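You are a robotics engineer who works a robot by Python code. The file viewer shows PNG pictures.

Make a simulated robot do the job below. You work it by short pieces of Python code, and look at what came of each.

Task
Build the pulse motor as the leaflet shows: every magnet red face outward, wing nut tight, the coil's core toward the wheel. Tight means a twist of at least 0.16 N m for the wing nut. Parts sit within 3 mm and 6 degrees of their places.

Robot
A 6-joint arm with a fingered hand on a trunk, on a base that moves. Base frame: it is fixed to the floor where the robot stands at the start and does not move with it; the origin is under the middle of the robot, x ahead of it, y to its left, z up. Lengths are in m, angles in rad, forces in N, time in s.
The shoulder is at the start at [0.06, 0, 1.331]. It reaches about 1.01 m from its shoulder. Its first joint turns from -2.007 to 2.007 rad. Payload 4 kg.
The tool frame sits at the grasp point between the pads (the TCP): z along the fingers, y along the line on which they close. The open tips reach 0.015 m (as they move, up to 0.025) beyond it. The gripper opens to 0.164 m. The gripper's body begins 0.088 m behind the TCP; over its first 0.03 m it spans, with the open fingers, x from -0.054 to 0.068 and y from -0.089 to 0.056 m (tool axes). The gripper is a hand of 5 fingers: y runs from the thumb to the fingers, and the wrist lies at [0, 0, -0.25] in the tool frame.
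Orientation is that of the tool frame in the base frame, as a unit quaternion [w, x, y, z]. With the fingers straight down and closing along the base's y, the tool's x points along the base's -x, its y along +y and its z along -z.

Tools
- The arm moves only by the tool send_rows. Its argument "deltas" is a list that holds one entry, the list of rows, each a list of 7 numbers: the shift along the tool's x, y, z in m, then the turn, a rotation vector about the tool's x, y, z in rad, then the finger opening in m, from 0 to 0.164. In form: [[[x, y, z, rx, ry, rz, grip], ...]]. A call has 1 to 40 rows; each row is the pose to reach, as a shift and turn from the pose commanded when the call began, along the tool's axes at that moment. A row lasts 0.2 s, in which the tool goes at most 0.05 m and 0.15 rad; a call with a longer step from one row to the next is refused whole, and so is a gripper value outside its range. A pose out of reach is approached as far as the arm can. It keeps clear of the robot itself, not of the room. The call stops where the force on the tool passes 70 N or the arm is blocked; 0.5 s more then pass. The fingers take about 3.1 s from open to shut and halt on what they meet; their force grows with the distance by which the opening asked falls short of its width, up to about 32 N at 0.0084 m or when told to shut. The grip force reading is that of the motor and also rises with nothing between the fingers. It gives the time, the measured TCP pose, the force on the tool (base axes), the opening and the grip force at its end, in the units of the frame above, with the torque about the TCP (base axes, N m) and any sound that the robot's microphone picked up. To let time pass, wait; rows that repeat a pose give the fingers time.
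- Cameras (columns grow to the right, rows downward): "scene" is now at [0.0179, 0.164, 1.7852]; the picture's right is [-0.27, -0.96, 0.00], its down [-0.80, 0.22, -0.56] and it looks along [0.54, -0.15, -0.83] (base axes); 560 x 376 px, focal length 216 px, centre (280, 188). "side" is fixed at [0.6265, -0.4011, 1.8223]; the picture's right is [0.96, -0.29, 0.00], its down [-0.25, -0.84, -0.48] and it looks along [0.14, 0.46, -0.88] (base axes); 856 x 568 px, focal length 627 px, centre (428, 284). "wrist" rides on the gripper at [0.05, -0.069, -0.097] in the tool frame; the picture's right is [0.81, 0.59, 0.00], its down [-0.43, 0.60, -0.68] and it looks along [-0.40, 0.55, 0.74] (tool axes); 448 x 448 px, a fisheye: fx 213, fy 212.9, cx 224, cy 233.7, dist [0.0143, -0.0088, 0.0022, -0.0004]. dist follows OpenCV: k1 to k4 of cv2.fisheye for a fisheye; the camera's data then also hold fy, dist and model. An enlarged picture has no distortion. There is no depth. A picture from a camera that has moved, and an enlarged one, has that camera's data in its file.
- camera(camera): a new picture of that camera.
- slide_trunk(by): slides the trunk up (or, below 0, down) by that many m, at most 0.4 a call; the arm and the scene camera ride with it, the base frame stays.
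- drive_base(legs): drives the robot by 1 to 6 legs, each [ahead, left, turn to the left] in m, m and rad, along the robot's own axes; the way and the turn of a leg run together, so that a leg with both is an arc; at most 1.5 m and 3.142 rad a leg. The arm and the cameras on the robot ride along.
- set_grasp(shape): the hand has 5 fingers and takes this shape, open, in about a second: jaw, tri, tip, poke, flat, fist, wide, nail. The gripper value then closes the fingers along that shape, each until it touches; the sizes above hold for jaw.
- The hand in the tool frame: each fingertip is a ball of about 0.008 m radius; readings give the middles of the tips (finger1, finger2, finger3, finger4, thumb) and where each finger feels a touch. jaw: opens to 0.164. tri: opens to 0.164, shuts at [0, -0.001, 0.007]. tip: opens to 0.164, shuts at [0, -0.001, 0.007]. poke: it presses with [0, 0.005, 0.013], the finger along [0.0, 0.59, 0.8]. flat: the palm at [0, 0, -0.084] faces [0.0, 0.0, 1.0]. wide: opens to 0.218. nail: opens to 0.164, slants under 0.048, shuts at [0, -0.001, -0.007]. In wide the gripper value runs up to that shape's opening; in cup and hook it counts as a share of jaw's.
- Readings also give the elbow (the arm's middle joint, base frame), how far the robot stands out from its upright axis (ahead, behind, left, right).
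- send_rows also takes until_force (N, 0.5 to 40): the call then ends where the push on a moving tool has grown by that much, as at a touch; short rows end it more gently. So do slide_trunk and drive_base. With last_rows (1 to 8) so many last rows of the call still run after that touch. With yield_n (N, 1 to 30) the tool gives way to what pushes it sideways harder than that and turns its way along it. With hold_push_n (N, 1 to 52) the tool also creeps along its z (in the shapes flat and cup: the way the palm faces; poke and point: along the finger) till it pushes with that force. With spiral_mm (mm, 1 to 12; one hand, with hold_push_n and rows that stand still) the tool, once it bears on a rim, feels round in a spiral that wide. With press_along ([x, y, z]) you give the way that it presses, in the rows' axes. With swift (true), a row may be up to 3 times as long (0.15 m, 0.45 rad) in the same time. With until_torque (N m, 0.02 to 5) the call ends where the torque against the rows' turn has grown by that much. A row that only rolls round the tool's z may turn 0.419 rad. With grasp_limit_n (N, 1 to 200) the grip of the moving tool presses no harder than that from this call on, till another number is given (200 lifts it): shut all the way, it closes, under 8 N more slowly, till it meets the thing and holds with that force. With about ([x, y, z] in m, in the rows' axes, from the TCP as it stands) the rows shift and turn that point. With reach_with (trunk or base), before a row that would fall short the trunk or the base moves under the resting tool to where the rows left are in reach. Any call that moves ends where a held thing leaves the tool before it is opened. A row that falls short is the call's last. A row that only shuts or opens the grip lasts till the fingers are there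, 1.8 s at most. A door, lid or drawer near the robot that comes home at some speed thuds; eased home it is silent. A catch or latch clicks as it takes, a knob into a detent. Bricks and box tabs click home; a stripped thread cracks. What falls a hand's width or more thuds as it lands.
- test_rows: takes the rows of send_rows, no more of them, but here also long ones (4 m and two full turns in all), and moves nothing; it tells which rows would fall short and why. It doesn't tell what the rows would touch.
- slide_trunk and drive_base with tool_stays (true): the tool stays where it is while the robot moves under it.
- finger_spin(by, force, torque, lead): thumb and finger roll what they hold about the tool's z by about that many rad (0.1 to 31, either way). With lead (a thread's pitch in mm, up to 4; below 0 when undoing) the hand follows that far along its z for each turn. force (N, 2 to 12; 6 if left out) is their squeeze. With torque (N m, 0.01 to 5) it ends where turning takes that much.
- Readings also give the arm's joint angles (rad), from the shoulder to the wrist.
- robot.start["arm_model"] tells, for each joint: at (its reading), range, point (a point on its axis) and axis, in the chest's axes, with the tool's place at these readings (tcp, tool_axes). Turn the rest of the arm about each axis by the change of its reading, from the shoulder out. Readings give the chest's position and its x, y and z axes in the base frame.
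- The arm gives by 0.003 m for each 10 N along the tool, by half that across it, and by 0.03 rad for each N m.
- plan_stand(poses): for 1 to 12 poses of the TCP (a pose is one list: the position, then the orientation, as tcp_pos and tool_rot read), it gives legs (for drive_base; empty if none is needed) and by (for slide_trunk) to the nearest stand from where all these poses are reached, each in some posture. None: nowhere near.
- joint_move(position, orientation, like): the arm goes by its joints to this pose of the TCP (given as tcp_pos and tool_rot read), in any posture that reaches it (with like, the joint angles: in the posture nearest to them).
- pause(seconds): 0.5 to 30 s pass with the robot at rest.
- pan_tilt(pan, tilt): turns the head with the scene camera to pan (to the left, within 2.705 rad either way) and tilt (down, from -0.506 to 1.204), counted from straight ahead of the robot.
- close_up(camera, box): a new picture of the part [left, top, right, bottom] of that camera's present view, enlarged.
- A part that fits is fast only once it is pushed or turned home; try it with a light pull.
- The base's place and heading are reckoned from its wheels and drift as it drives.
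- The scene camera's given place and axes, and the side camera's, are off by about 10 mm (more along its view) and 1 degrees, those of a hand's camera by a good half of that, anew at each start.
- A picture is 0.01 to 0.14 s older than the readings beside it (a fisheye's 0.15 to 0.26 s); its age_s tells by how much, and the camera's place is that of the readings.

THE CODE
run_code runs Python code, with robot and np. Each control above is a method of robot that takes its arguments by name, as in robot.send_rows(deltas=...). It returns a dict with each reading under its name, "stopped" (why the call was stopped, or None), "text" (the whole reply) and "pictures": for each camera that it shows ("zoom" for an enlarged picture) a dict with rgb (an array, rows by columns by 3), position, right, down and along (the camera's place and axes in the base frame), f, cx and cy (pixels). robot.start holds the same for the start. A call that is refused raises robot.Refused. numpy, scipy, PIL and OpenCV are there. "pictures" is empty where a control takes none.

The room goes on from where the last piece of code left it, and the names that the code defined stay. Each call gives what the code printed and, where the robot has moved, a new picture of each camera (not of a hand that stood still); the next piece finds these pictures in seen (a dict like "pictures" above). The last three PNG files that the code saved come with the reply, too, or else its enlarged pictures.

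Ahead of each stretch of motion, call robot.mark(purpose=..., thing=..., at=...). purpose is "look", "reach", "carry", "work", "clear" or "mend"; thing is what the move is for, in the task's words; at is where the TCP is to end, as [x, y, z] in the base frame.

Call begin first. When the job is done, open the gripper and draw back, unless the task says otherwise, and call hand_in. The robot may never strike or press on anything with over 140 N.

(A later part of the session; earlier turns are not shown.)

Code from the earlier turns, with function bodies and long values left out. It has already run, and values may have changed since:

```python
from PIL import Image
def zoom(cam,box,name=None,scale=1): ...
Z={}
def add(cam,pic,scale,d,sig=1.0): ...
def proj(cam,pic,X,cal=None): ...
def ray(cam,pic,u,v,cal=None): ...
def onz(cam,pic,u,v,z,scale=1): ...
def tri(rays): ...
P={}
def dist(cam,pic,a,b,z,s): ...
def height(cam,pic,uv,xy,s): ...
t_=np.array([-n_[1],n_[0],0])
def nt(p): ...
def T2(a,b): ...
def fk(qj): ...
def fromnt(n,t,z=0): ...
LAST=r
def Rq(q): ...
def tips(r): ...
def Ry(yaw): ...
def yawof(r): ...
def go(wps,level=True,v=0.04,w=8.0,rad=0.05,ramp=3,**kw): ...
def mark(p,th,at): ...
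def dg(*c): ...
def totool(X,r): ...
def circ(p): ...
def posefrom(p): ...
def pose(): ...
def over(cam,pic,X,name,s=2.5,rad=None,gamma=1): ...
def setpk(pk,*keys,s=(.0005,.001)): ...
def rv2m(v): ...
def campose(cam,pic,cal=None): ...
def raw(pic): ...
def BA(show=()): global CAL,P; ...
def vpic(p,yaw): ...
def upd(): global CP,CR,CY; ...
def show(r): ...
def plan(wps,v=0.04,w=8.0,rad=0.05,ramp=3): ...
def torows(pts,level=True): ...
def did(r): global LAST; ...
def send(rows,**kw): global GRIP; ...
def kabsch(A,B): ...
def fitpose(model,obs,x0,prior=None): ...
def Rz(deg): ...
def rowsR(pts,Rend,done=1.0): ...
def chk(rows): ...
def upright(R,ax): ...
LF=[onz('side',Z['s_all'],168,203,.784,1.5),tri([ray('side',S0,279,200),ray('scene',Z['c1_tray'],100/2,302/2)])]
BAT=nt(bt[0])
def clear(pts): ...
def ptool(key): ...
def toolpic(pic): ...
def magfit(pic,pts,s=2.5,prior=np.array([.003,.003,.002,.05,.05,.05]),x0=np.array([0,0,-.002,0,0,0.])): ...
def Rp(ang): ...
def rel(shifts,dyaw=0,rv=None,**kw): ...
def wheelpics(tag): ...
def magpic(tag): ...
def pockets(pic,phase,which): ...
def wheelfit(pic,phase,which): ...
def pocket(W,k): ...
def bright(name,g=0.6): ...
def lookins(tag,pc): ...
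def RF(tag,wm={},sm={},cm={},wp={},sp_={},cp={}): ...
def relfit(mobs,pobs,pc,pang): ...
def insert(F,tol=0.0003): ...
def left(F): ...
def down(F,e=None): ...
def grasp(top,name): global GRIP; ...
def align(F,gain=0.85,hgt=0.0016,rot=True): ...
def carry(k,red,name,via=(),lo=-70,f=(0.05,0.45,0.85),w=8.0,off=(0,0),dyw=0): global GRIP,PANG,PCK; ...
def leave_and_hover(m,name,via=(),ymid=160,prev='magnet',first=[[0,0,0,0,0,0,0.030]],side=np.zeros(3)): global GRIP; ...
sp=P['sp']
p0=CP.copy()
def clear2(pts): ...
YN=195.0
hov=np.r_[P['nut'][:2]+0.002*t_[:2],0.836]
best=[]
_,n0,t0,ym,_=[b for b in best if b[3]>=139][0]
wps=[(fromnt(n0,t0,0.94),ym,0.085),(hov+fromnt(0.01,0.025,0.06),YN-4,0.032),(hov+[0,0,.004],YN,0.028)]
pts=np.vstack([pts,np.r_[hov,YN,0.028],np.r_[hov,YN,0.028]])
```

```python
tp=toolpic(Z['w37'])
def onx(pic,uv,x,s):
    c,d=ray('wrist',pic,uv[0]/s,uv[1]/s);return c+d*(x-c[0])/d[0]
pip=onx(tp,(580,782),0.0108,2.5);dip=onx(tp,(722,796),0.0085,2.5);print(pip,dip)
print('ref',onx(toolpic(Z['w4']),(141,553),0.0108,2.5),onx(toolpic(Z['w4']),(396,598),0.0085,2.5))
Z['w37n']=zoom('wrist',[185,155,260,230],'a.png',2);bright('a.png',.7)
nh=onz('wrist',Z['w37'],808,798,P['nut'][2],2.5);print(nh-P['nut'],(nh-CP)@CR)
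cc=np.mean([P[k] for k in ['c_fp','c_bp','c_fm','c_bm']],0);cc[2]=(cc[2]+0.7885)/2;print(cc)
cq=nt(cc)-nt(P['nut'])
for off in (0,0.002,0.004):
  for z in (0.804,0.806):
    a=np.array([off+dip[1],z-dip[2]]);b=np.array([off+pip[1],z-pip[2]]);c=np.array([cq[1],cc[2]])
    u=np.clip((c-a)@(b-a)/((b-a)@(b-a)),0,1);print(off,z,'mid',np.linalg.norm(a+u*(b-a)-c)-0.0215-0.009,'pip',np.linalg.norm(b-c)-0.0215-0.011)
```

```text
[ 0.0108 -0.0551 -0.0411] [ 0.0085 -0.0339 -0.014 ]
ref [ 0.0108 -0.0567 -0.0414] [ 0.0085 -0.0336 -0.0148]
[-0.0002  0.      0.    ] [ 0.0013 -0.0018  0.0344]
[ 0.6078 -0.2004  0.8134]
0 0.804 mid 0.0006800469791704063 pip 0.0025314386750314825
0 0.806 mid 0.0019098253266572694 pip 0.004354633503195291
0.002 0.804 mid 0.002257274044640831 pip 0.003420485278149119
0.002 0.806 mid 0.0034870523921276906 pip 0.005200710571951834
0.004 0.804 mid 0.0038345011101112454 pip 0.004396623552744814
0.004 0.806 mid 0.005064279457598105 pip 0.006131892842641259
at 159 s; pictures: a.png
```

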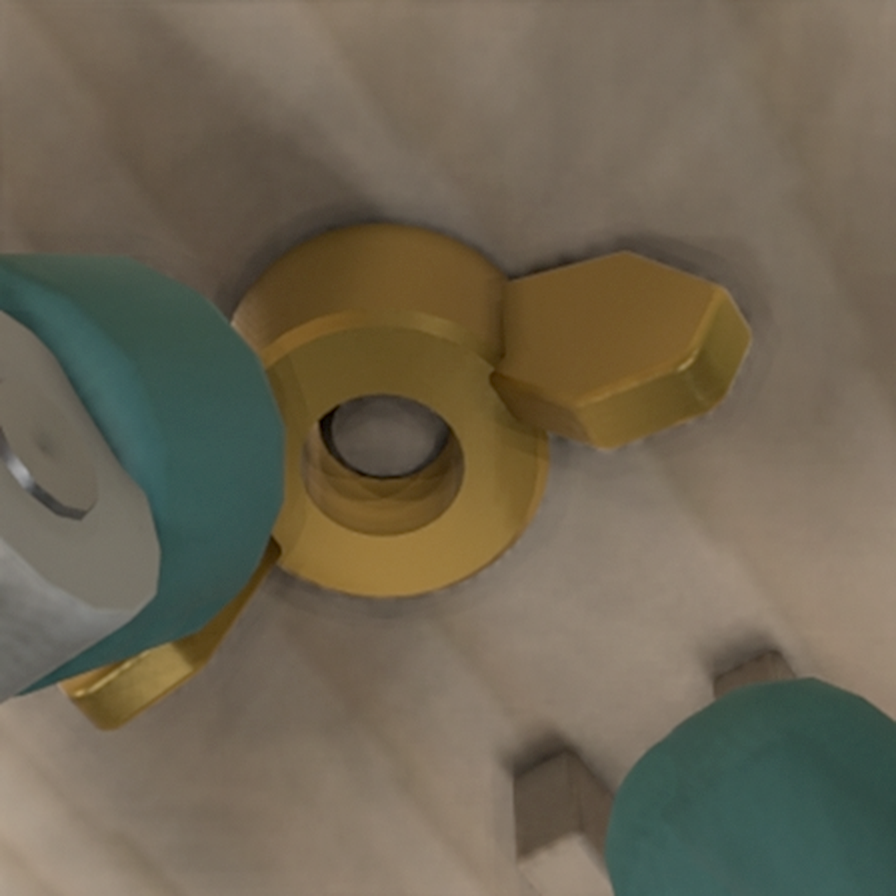

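```python
tgt=np.r_[nh[:2]+0.002*t_[:2],0.8038]
mark('reach','wing nut',tgt)
pts=plan([(tgt,YN,0.031)],v=0.008,ramp=2)
pts[:,4]=0.032
send(torows(pts),until_force=2.5)
Z['w38']=zoom('wrist',[120,100,280,260],'a.png',2);bright('a.png',.7)
```

```text
t 161.2 stop stopped in row 6: the force on the tool changed by as much as was asked; the commanded pose now lies on the row's line, as far along as the tool got tcp [ 0.5883 -0.1326  0.8041] yaw 194.89 tilt [0.0029 0.0026] F [-0.3, 0.1, 0.2] T [0.01, -0.01, -0.02] w 0.0329 gf 0.2
   fingertips: [[0.1129, -0.0374, -0.011], [0.0145, 0.02, 0.0061], [-0.0131, 0.0188, 0.0069], [-0.1123, -0.0353, -0.0099], [0.0004, -0.0235, 0.0059]] | touch: [-, -, -, -, [0.0001, -0.0529, -0.0203]] | joint angles: [0.688, 0.878, 0.0, 1.784, 0.009, 0.478, -2.529] | stopped in row 6: the force on the tool changed by as much as was asked; the commanded pose now lies on the row's line, as far along as the tool got
at 161 s; pictures: scene, wrist, side, a.png
```

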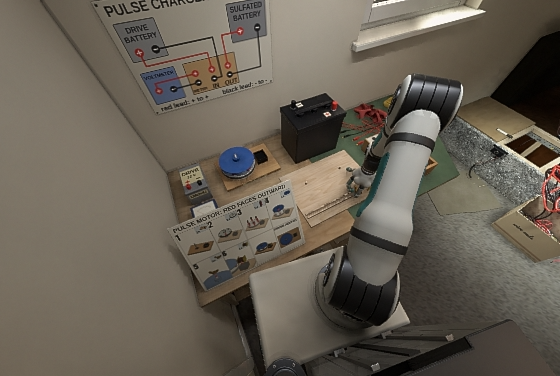

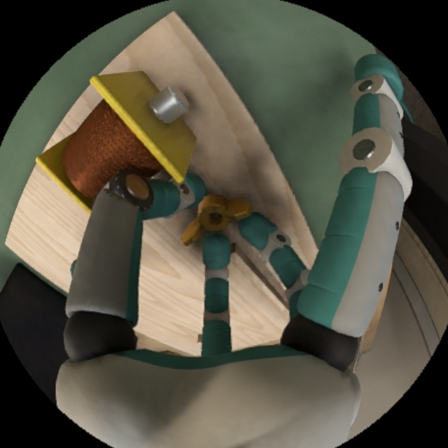

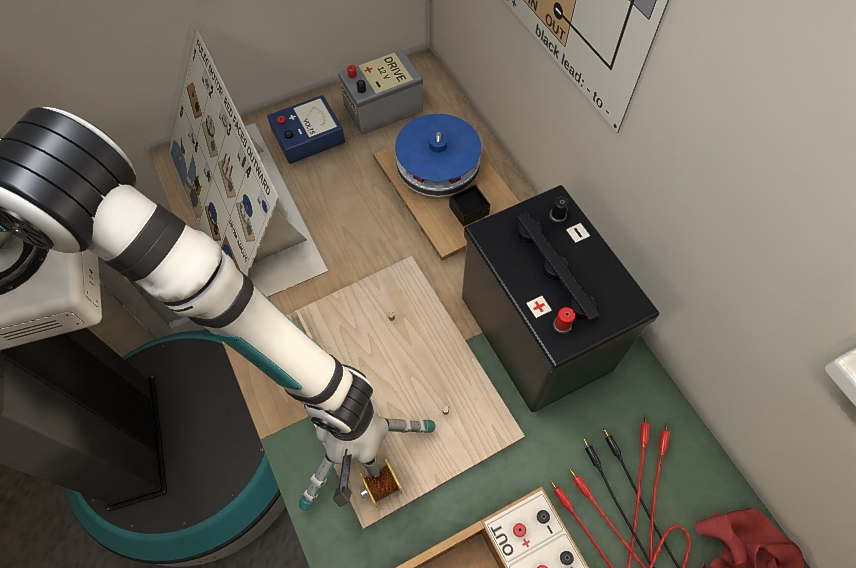

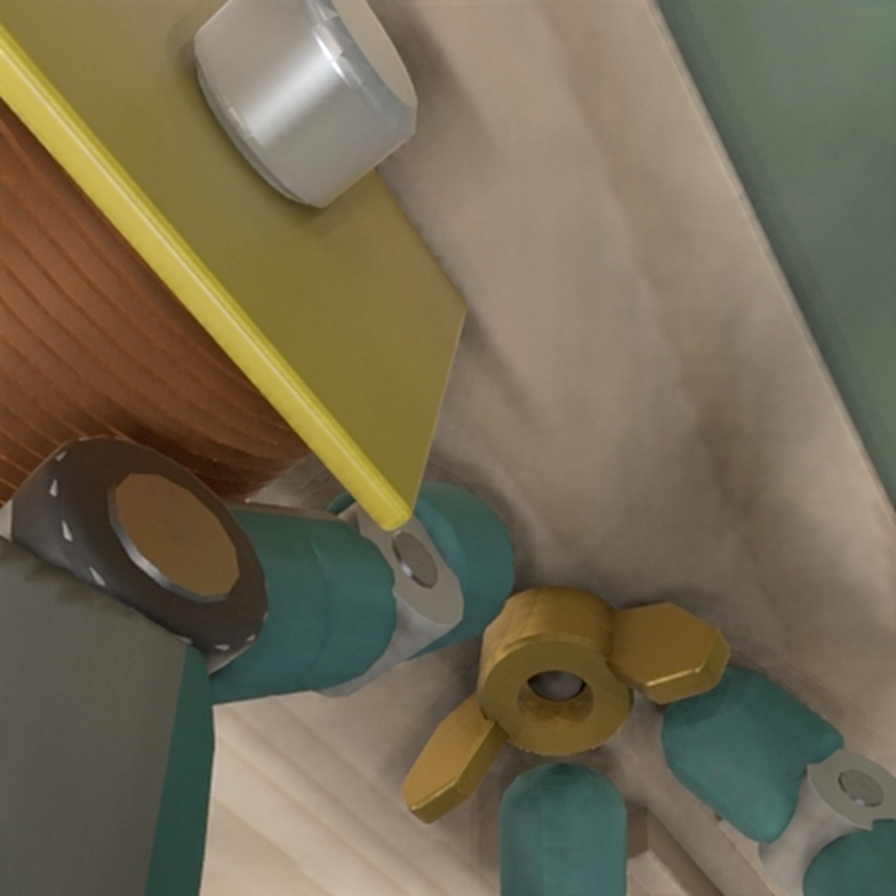

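```python
send([[0,0,0,0,0,0,0.0]]*3,grasp_limit_n=16)
Z['w39']=zoom('wrist',[170,170,270,270],'a.png',2);bright('a.png',.7)
```

```text
t 163.1 stop None tcp [ 0.5892 -0.1319  0.8045] yaw 194.88 tilt [0.0023 0.0033] F [0.2, 0.1, 0.6] T [-0.01, -0.02, 0.0] w 0.0175 gf 13.2
   mean force: [0.27, 0.1, 0.75] | fingertips: [[0.0962, -0.0314, 0.0015], [0.0092, 0.0132, 0.0054], [-0.0089, 0.0119, 0.0057], [-0.0976, -0.0313, 0.0005], [-0.0004, -0.017, 0.0062]] | touch: [-, [0.0066, 0.0077, 0.0063], [-0.0052, 0.0073, 0.0063], -, [0.0001, -0.0121, 0.0059]] | joint angles: [0.688, 0.88, 0.0, 1.782, 0.009, 0.48, -2.527]
at 163 s; pictures: scene, wrist, side, a.png
```

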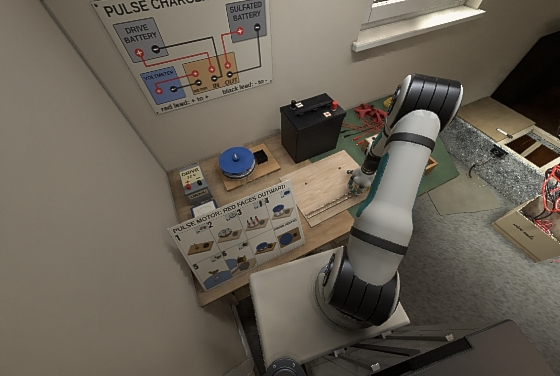

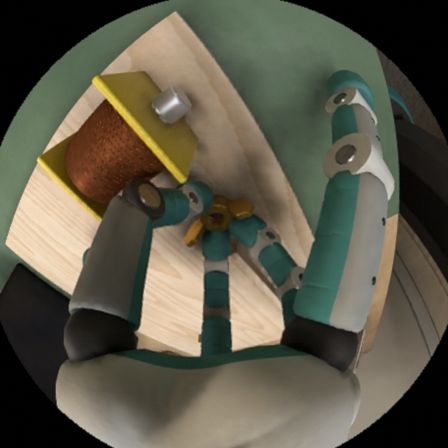

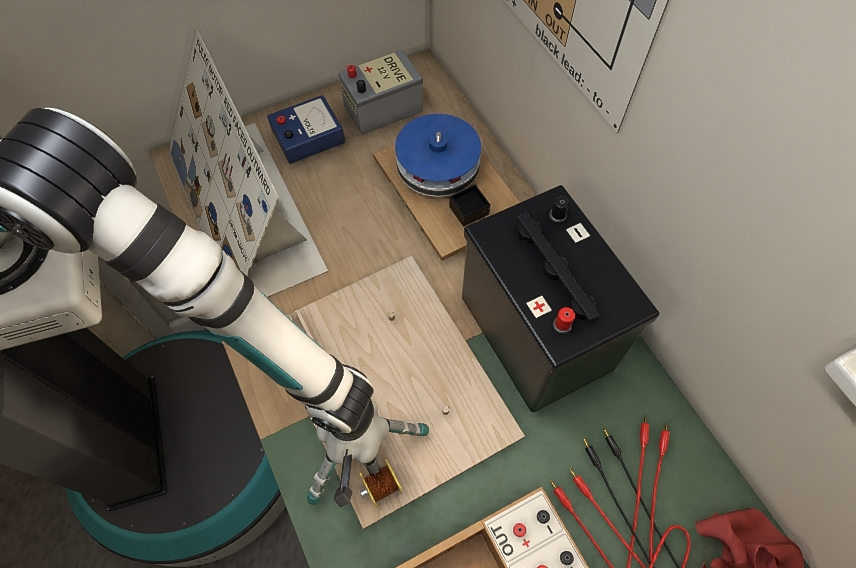

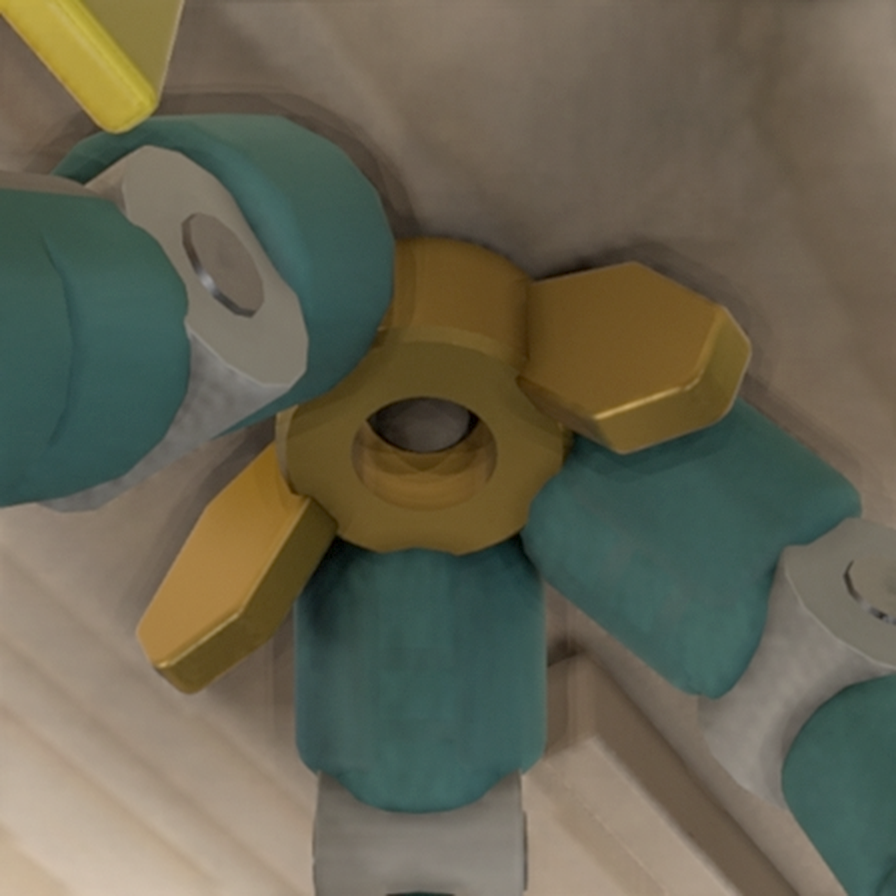

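```python
GRIP=0.0
nt_=(onz('wrist',Z['w39'],424,453,P['nut'][2],2)-CP)@CR;print('hole top in tool',nt_)
R39=CR.copy();P39=CP.copy()
YS=268.0
tgt=np.r_[sp[:2],sp[2]+0.0065+(CP[2]-0.7885)]-Ry(YS)@[nt_[0],nt_[1],0]
wps=[(CP+[0,0,0.06]+0.004*t_,YN,0),(fromnt(0.705,0.0,0.935),238,0),(tgt+fromnt(-0.012,-0.01,0.025),YS-1,0),(tgt+[0,0,0.004],YS,0)]
pts=plan(wps,v=0.036,rad=[0.03,0.09,0.02]);pts=np.vstack([pts]+[np.r_[tgt+[0,0,z],YS,0] for z in (0.001,0,0)])
print(len(pts),clear2(pts));print(pts[:4])
assert clear2(pts).min()>0.03
mark('carry','wing nut',[sp[0],sp[1],0.917])
send(chk(torows(pts,level=False)))
Z['w40']=zoom('wrist',[170,150,270,270],'a.png',2.5);bright('a.png',.7)
Z['s40']=zoom('side',[410,110,466,152],'b.png',1.5);bright('b.png',.7)
Z['c40']=zoom('scene',[216,136,256,166],'c.png',1.5);bright('c.png',.6)
```

```text
hole top in tool [ 0.0011 -0.0005  0.003 ]
24 [0.081 0.038]
[[  0.5891  -0.1311   0.8161 194.9029   0.    ]
 [  0.5888  -0.1294   0.8393 194.9784   0.    ]
 [  0.5945  -0.1117   0.8672 197.5612   0.    ]
 [  0.606   -0.0803   0.8768 202.4691   0.    ]]
t 168.8 stop None tcp [0.8856 0.3805 0.9246] yaw 267.69 tilt [0.0009 0.0004] F [-0.1, -0.7, -0.8] T [0.02, 0.01, 0.0] w 0.017 gf 16.0
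   fingertips: [[0.0896, -0.0291, 0.0053], [0.0092, 0.0132, 0.0054], [-0.0079, 0.0116, 0.006], [-0.095, -0.0303, 0.0028], [0.0009, -0.0159, 0.0062]] | touch: [-, [0.0059, 0.0083, 0.0057], [-0.0046, 0.0069, 0.0059], -, [0.0004, -0.0126, 0.0065]] | joint angles: [-0.257, 1.131, 0.0, 0.887, 0.0, 1.122, -2.845]
at 169 s; pictures: scene, wrist, side, a.png, b.png, c.png
```

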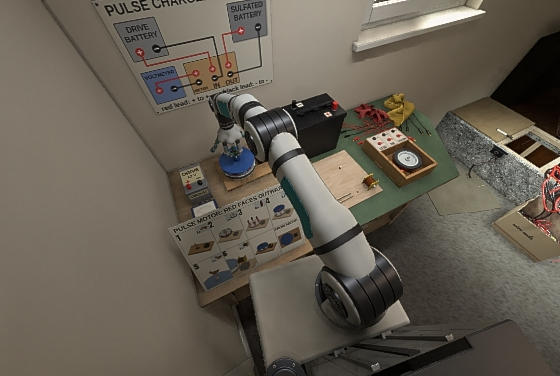

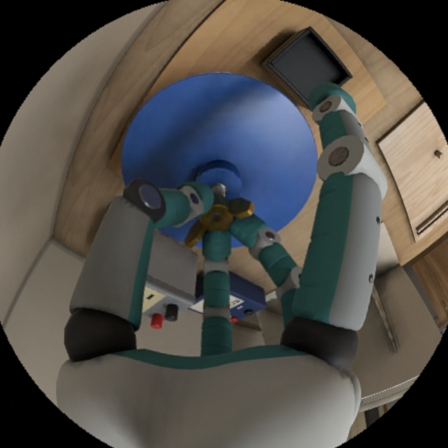

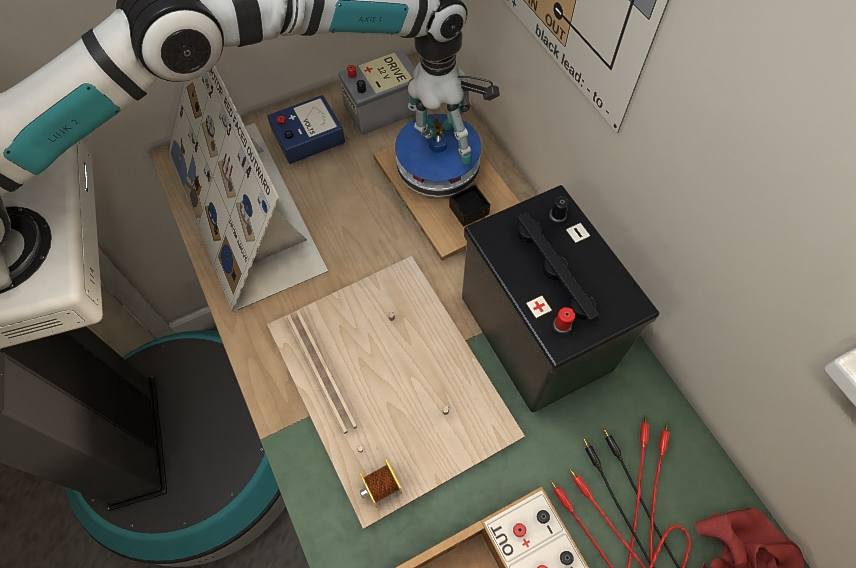

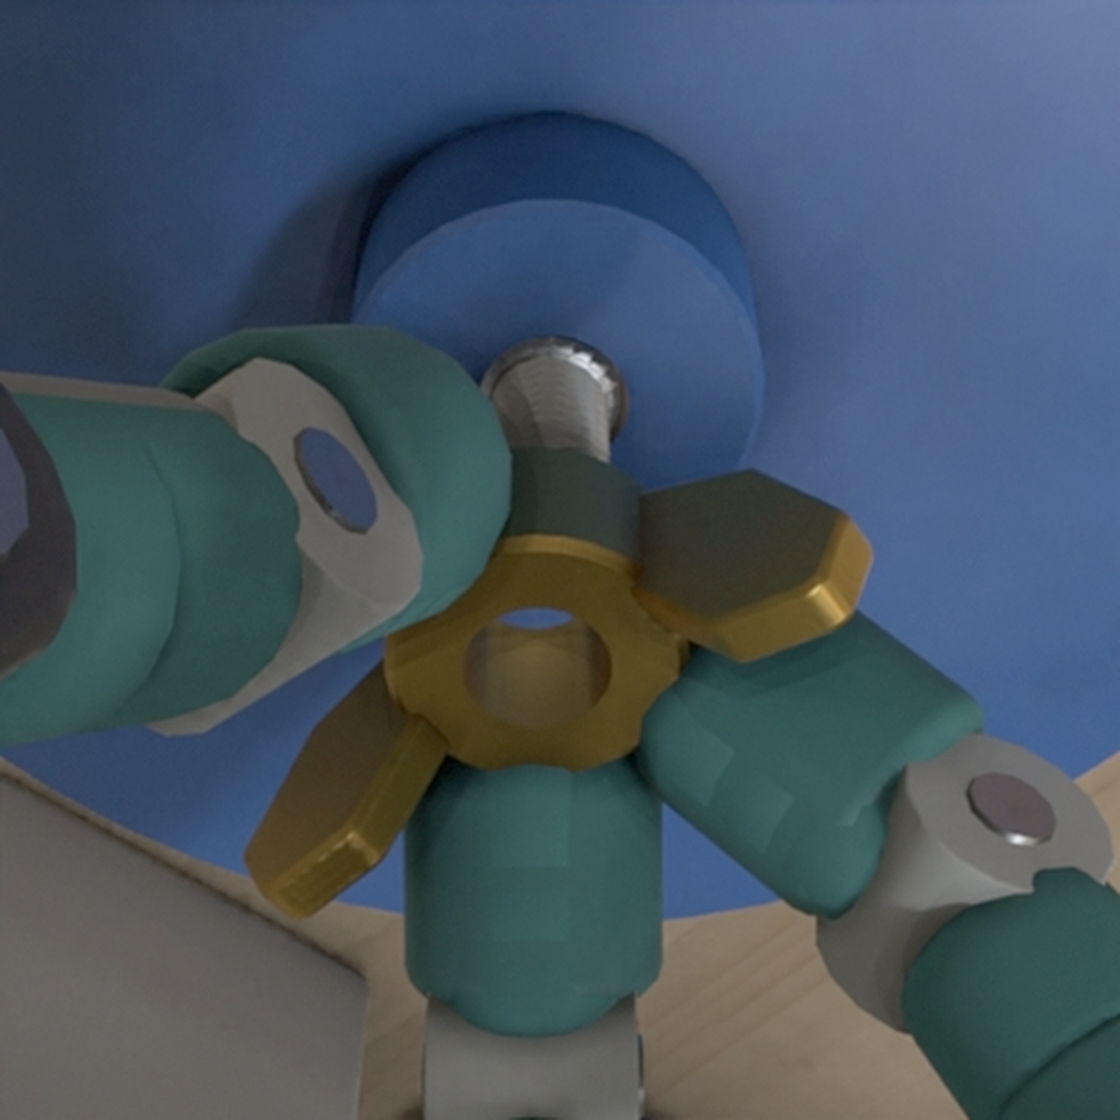

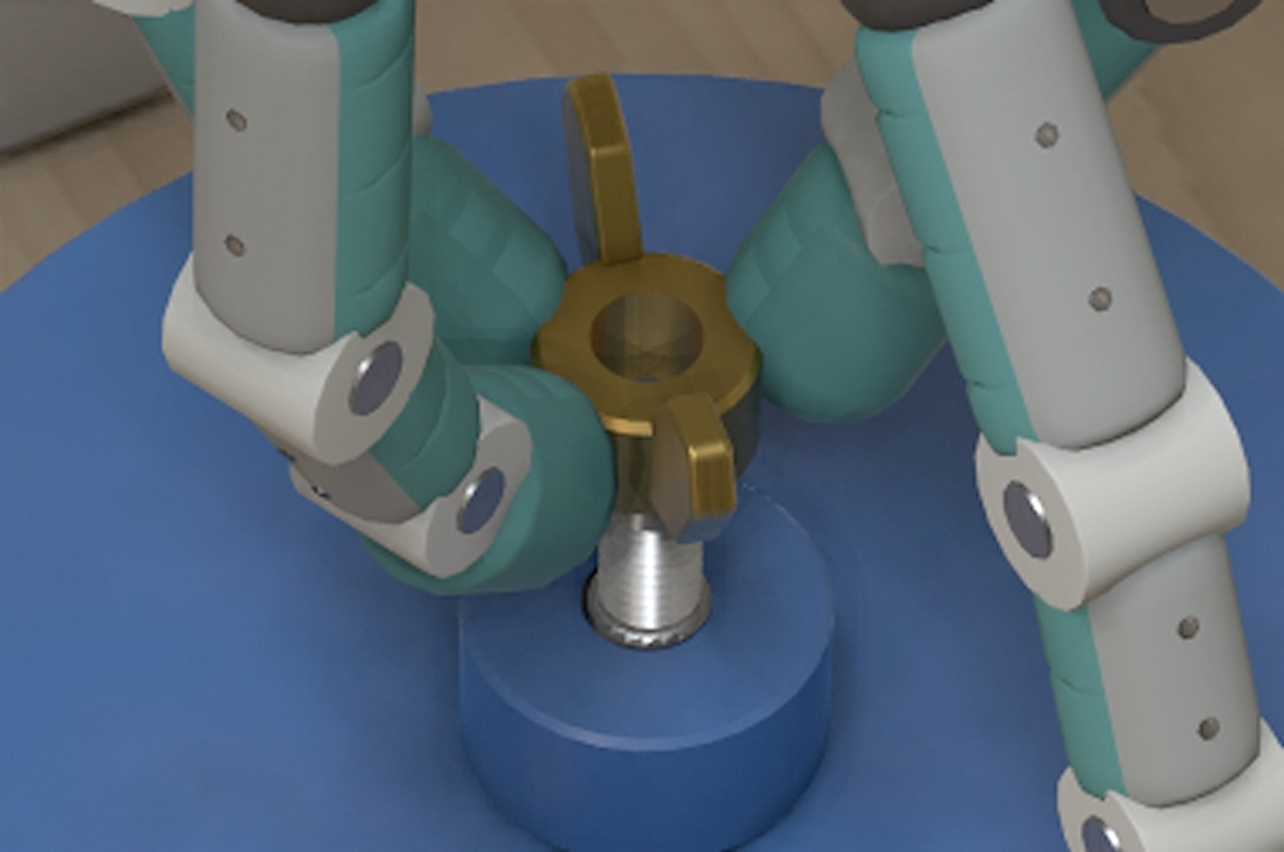

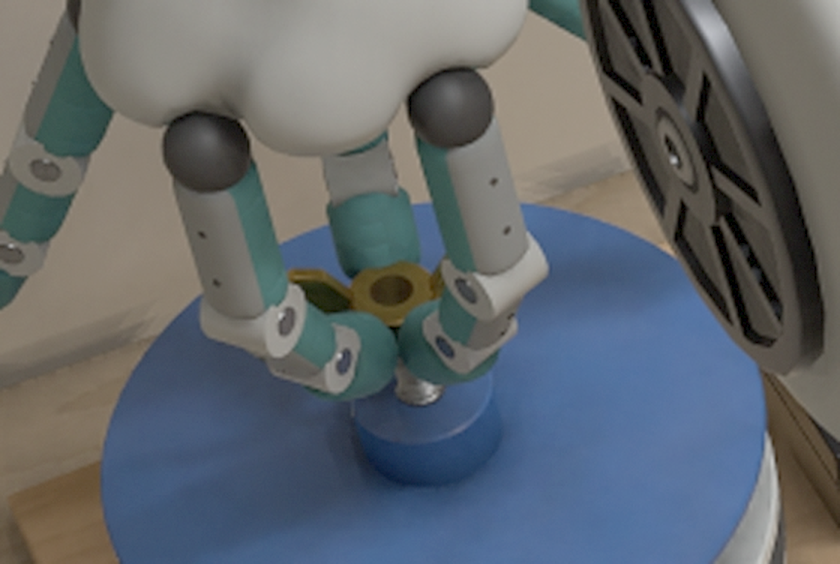

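```python
rs_h=ray('side',Z['s40'],647/1.5,337/1.5); rc_h=ray('scene',Z['c40'],391/1.5,290/1.5); rw_h=ray('wrist',Z['w40'],538/2.5,667/2.5)
rs_s=ray('side',Z['s40'],648/1.5,603/1.5); rc_s=ray('scene',Z['c40'],420/1.5,391/1.5); rw_s=ray('wrist',Z['w40'],555/2.5,400/2.5)
def res(rays,p): return [round(1000*np.linalg.norm(np.cross(p-c,d)),2) for c,d in rays]
for nm,rr in (('hole s+c',[rs_h,rc_h]),('hole all',[rs_h,rc_h,rw_h]),('hole s+w',[rs_h,rw_h]),('sh s+c',[rs_s,rc_s]),('sh all',[rs_s,rc_s,rw_s]),('sh s+w',[rs_s,rw_s])):
    p=tri(rr);print(nm,np.round(p,4),res(rr,p))
for k in ('w40','s40','c40'):
    p=Z[k];s=2.5 if k[0]=='w' else 1.5
    im=Image.fromarray(p['rgb']);im=im.resize((int(im.width*s),int(im.height*s)),Image.LANCZOS);im.save(k+'.png')
```

```text
hole s+c [0.8852 0.3786 0.9222] [np.float64(0.08), np.float64(0.08)]
hole all [0.8857 0.379  0.9217] [np.float64(0.39), np.float64(0.37), np.float64(0.41)]
hole s+w [0.8855 0.3796 0.9209] [np.float64(0.0), np.float64(0.0)]
sh s+c [0.8855 0.3783 0.8855] [np.float64(0.08), np.float64(0.08)]
sh all [0.8855 0.3783 0.8856] [np.float64(0.08), np.float64(0.13), np.float64(0.12)]
sh s+w [0.8855 0.3784 0.8856] [np.float64(0.08), np.float64(0.08)]
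at 169 s; pictures: w40.png, s40.png, c40.png
```

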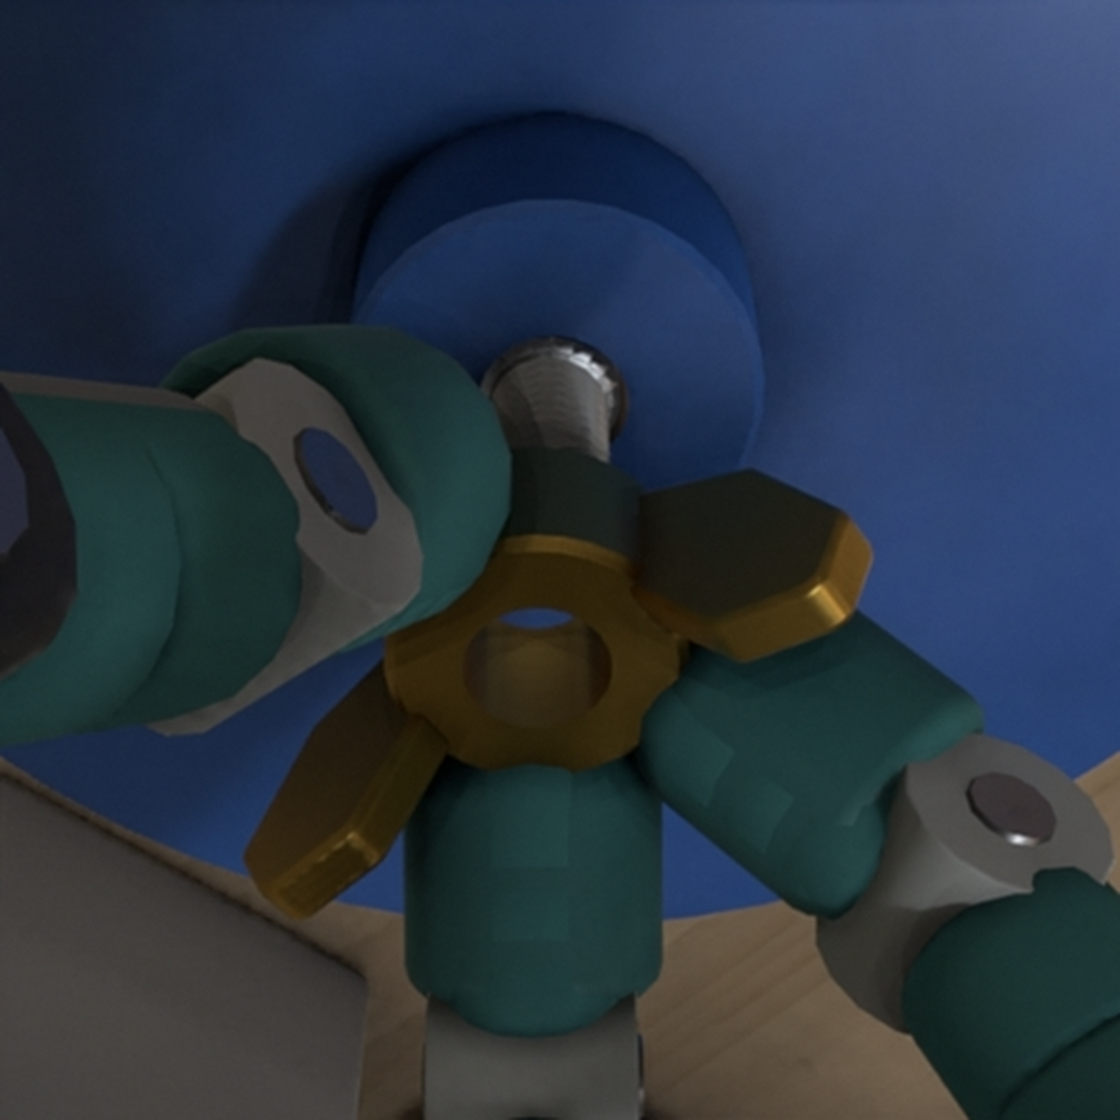

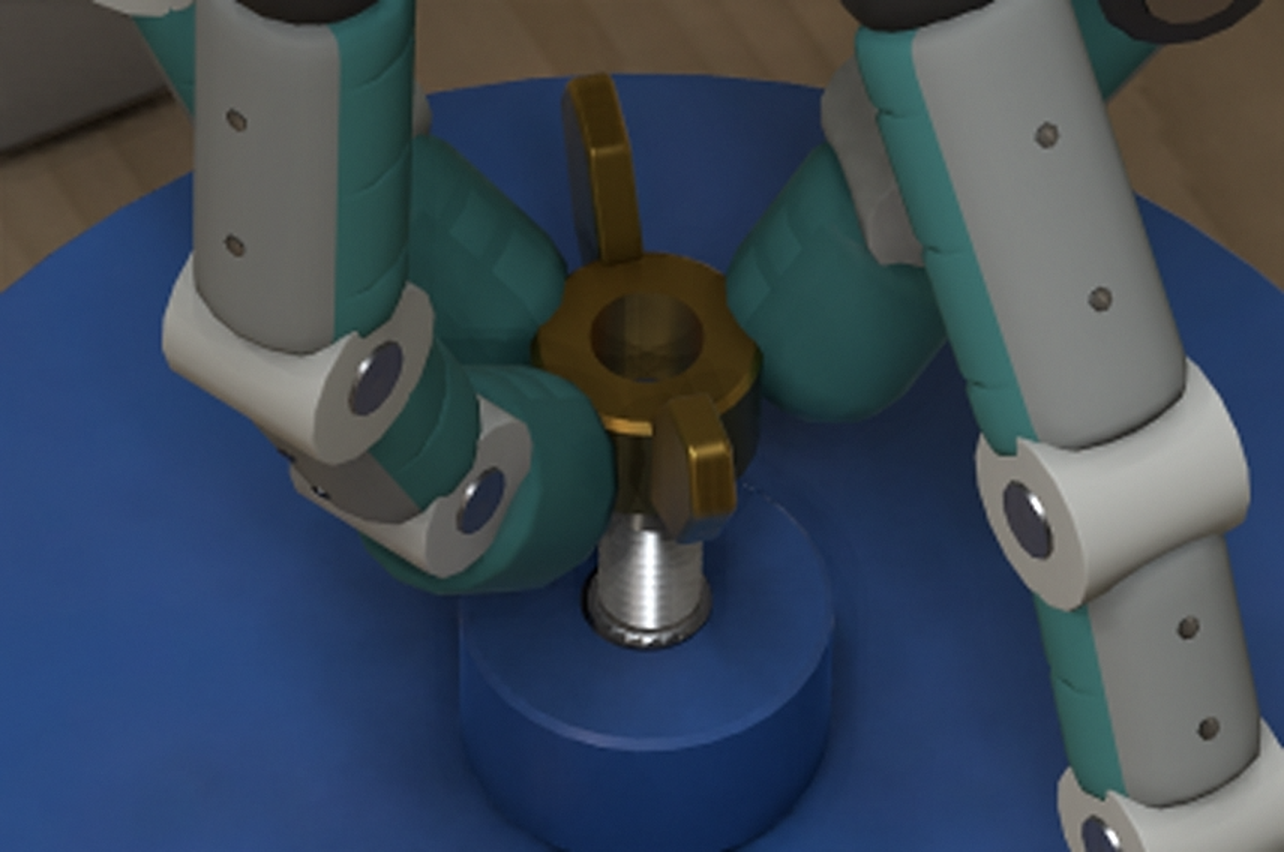

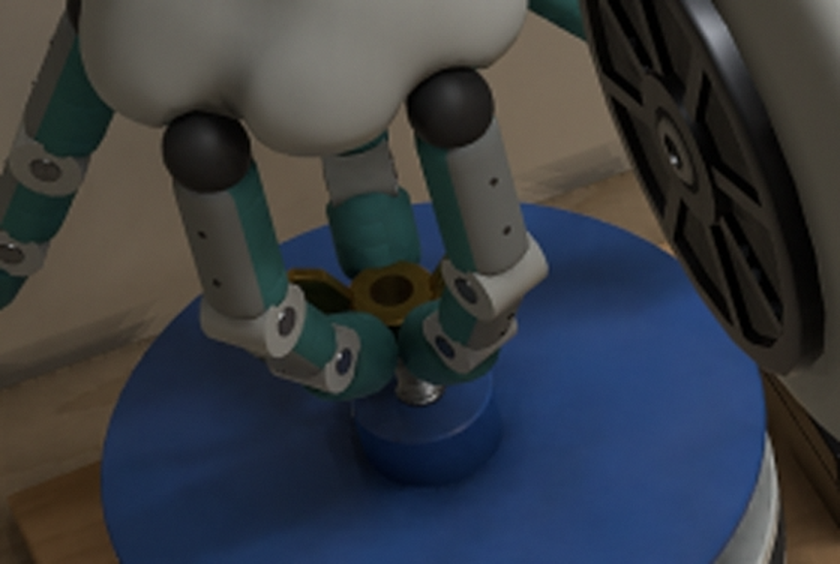

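```python
mark('carry','wing nut',CP+np.array([0,-0.0007,-0.008]))
sh=[[0.0001,-0.0007,-0.002]]+[[0.0001,-0.0007,-0.002-0.0012*i] for i in range(1,9)]
rel(sh,until_force=3)
print(LAST['text'])
Z['w41']=zoom('wrist',[130,170,330,370],'w41.png',2)
```

```text
t 171.0 stop None tcp [0.8855 0.3794 0.9124] yaw 267.63 tilt [ 0.0001 -0.0011] F [-0.7, 0.3, -0.1] T [0.01, 0.01, 0.0] w 0.017 gf 16.2
   fingertips: [[0.0896, -0.0291, 0.0053], [0.0092, 0.0132, 0.0054], [-0.0086, 0.0114, 0.0057], [-0.095, -0.0303, 0.0028], [0.0009, -0.0159, 0.0062]] | touch: [-, [0.007, 0.0088, 0.0069], [-0.0044, 0.0063, 0.0059], -, [0.0, -0.0114, 0.0059]] | joint angles: [-0.255, 1.152, 0.0, 0.876, 0.0, 1.112, -2.847]
   moved mm [ -0.13  -1.18 -12.12]
time: 171.0
tcp_pos: [0.887, 0.3781, 0.9138]
tool_rot: [-0.001, -0.692, 0.722, 0.0]
ft_force: [-0.7, 0.3, -0.1]
ft_torque: [0.01, 0.01, 0.0]
gripper_width: 0.017
finger_force: 16.2
shape: tip
fingertips: [[0.0896, -0.0291, 0.0053], [0.0092, 0.0132, 0.0054], [-0.0086, 0.0114, 0.0057], [-0.095, -0.0303, 0.0028], [0.0009, -0.0159, 0.0062]]
touch: [-, [0.007, 0.0088, 0.0069], [-0.0044, 0.0063, 0.0059], -, [0.0, -0.0114, 0.0059]]
joint angles: [-0.255, 1.152, 0.0, 0.876, 0.0, 1.112, -2.847]
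elbow: [0.5141, 0.2835, 1.31]
joints allow a turn about the tool's z of: [5.76, -0.175]
trunk travel left (down, up): [-0.729, 0.261]
robot x, y, heading: [0.1294, 0.1948, -0.003]
stands out: [0.852, 0.337, 0.309, 0.309]
chest position: [0.131, 0.1978, 1.2015]
chest axes: [[1.0, -0.0025, -0.0025], [0.0025, 1.0, -0.0016], [0.0025, 0.0016, 1.0]]
head pan, tilt: [-0.271, 0.981]
at 171 s; pictures: scene, wrist, side, w41.png
```

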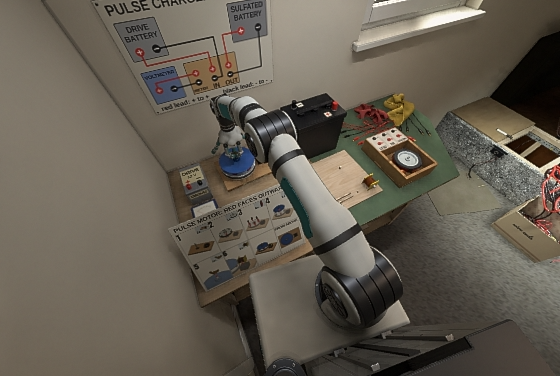

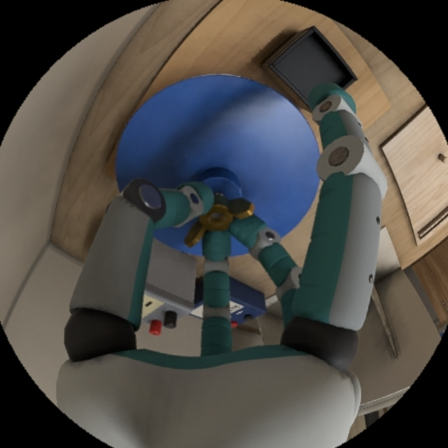

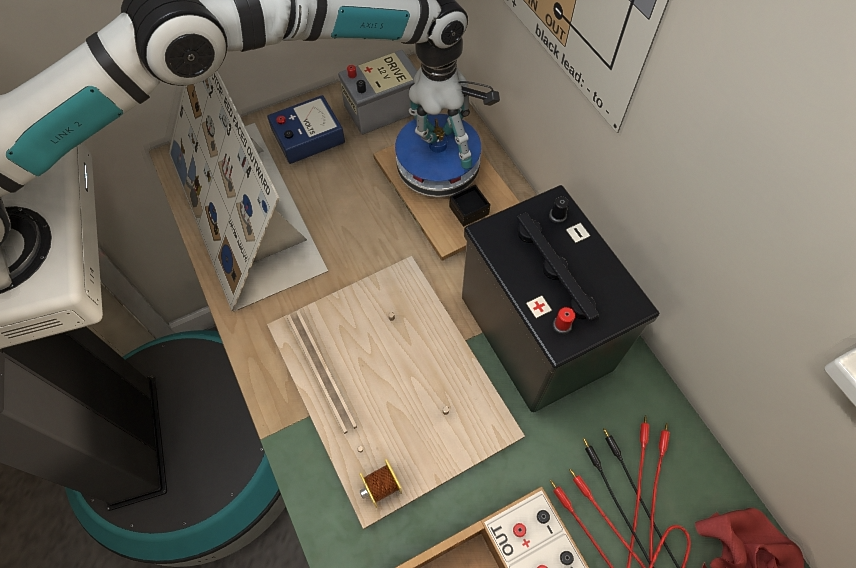

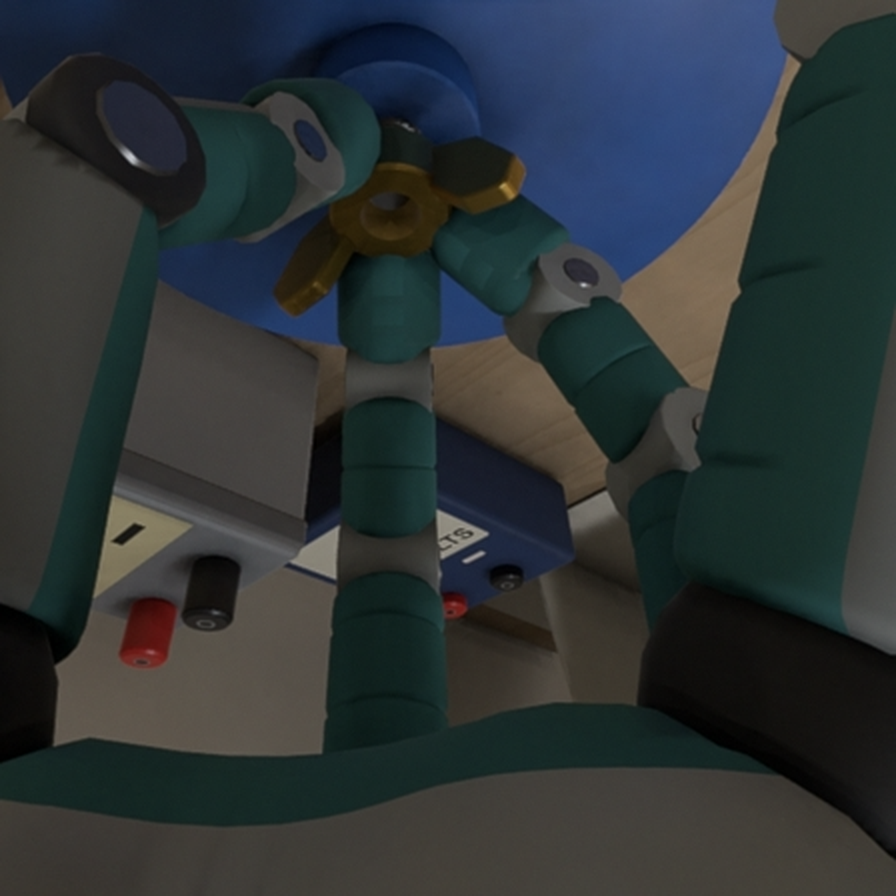

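```python
mark('carry','wing nut',CP+np.array([0,0,-0.004]))
sh=[[0,0,-0.001*i] for i in range(1,11)]
rel(sh,until_force=3)
print(LAST['text'][:400])
Z['w42']=zoom('wrist',[170,170,270,270],'w42.png',2)
Z['s42']=zoom('side',[407,110,467,160],'s42.png',1.5)
```

```text
t 173.2 stop stopped in row 9: the force on the tool changed by as much as was asked; the commanded pose now lies on the row's line, as far along as the tool got tcp [0.8858 0.3799 0.908 ] yaw 267.55 tilt [-0.0005 -0.0021] F [1.5, -1.5, 0.7] T [-0.04, 0.04, -0.02] w 0.017 gf 15.6
   fingertips: [[0.0896, -0.0291, 0.0053], [0.0092, 0.0132, 0.0054], [-0.0086, 0.0114, 0.0057], [-0.095, -0.0303, 0.0028], [0.0009, -0.0159, 0.0062]] | touch: [-, [0.006, 0.009, 0.0065], [-0.0047, 0.0069, 0.0066], -, [0.0, -0.011, 0.0059]] | joint angles: [-0.257, 1.159, 0.0, 0.874, 0.0, 1.105, -2.845] | stopped in row 9: the force on the tool changed by as much as was asked; the commanded pose now lies on the row's line, as far along as the tool got
   moved mm [ 0.32  0.5  -4.41]
time: 173.2
tcp_pos: [0.8858, 0.3787, 0.9071]
tool_rot: [-0.001, -0.692, 0.722, 0.0]
ft_force: [1.5, -1.5, 0.7]
ft_torque: [-0.04, 0.04, -0.02]
gripper_width: 0.017
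finger_force: 15.6
shape: tip
fingertips: [[0.0896, -0.0291, 0.0053], [0.0092, 0.0132, 0.0054], [-0.0086, 0.0114, 0.0057], [-0.095, -0.0303, 0.0028], [0.0009, -0.0159, 0.0062]]
touch: [-, [0.006, 0.009, 0.0065], [-0.0047, 0.0069, 0.006
at 173 s; pictures: scene, wrist, side, w42.png, s42.png
```

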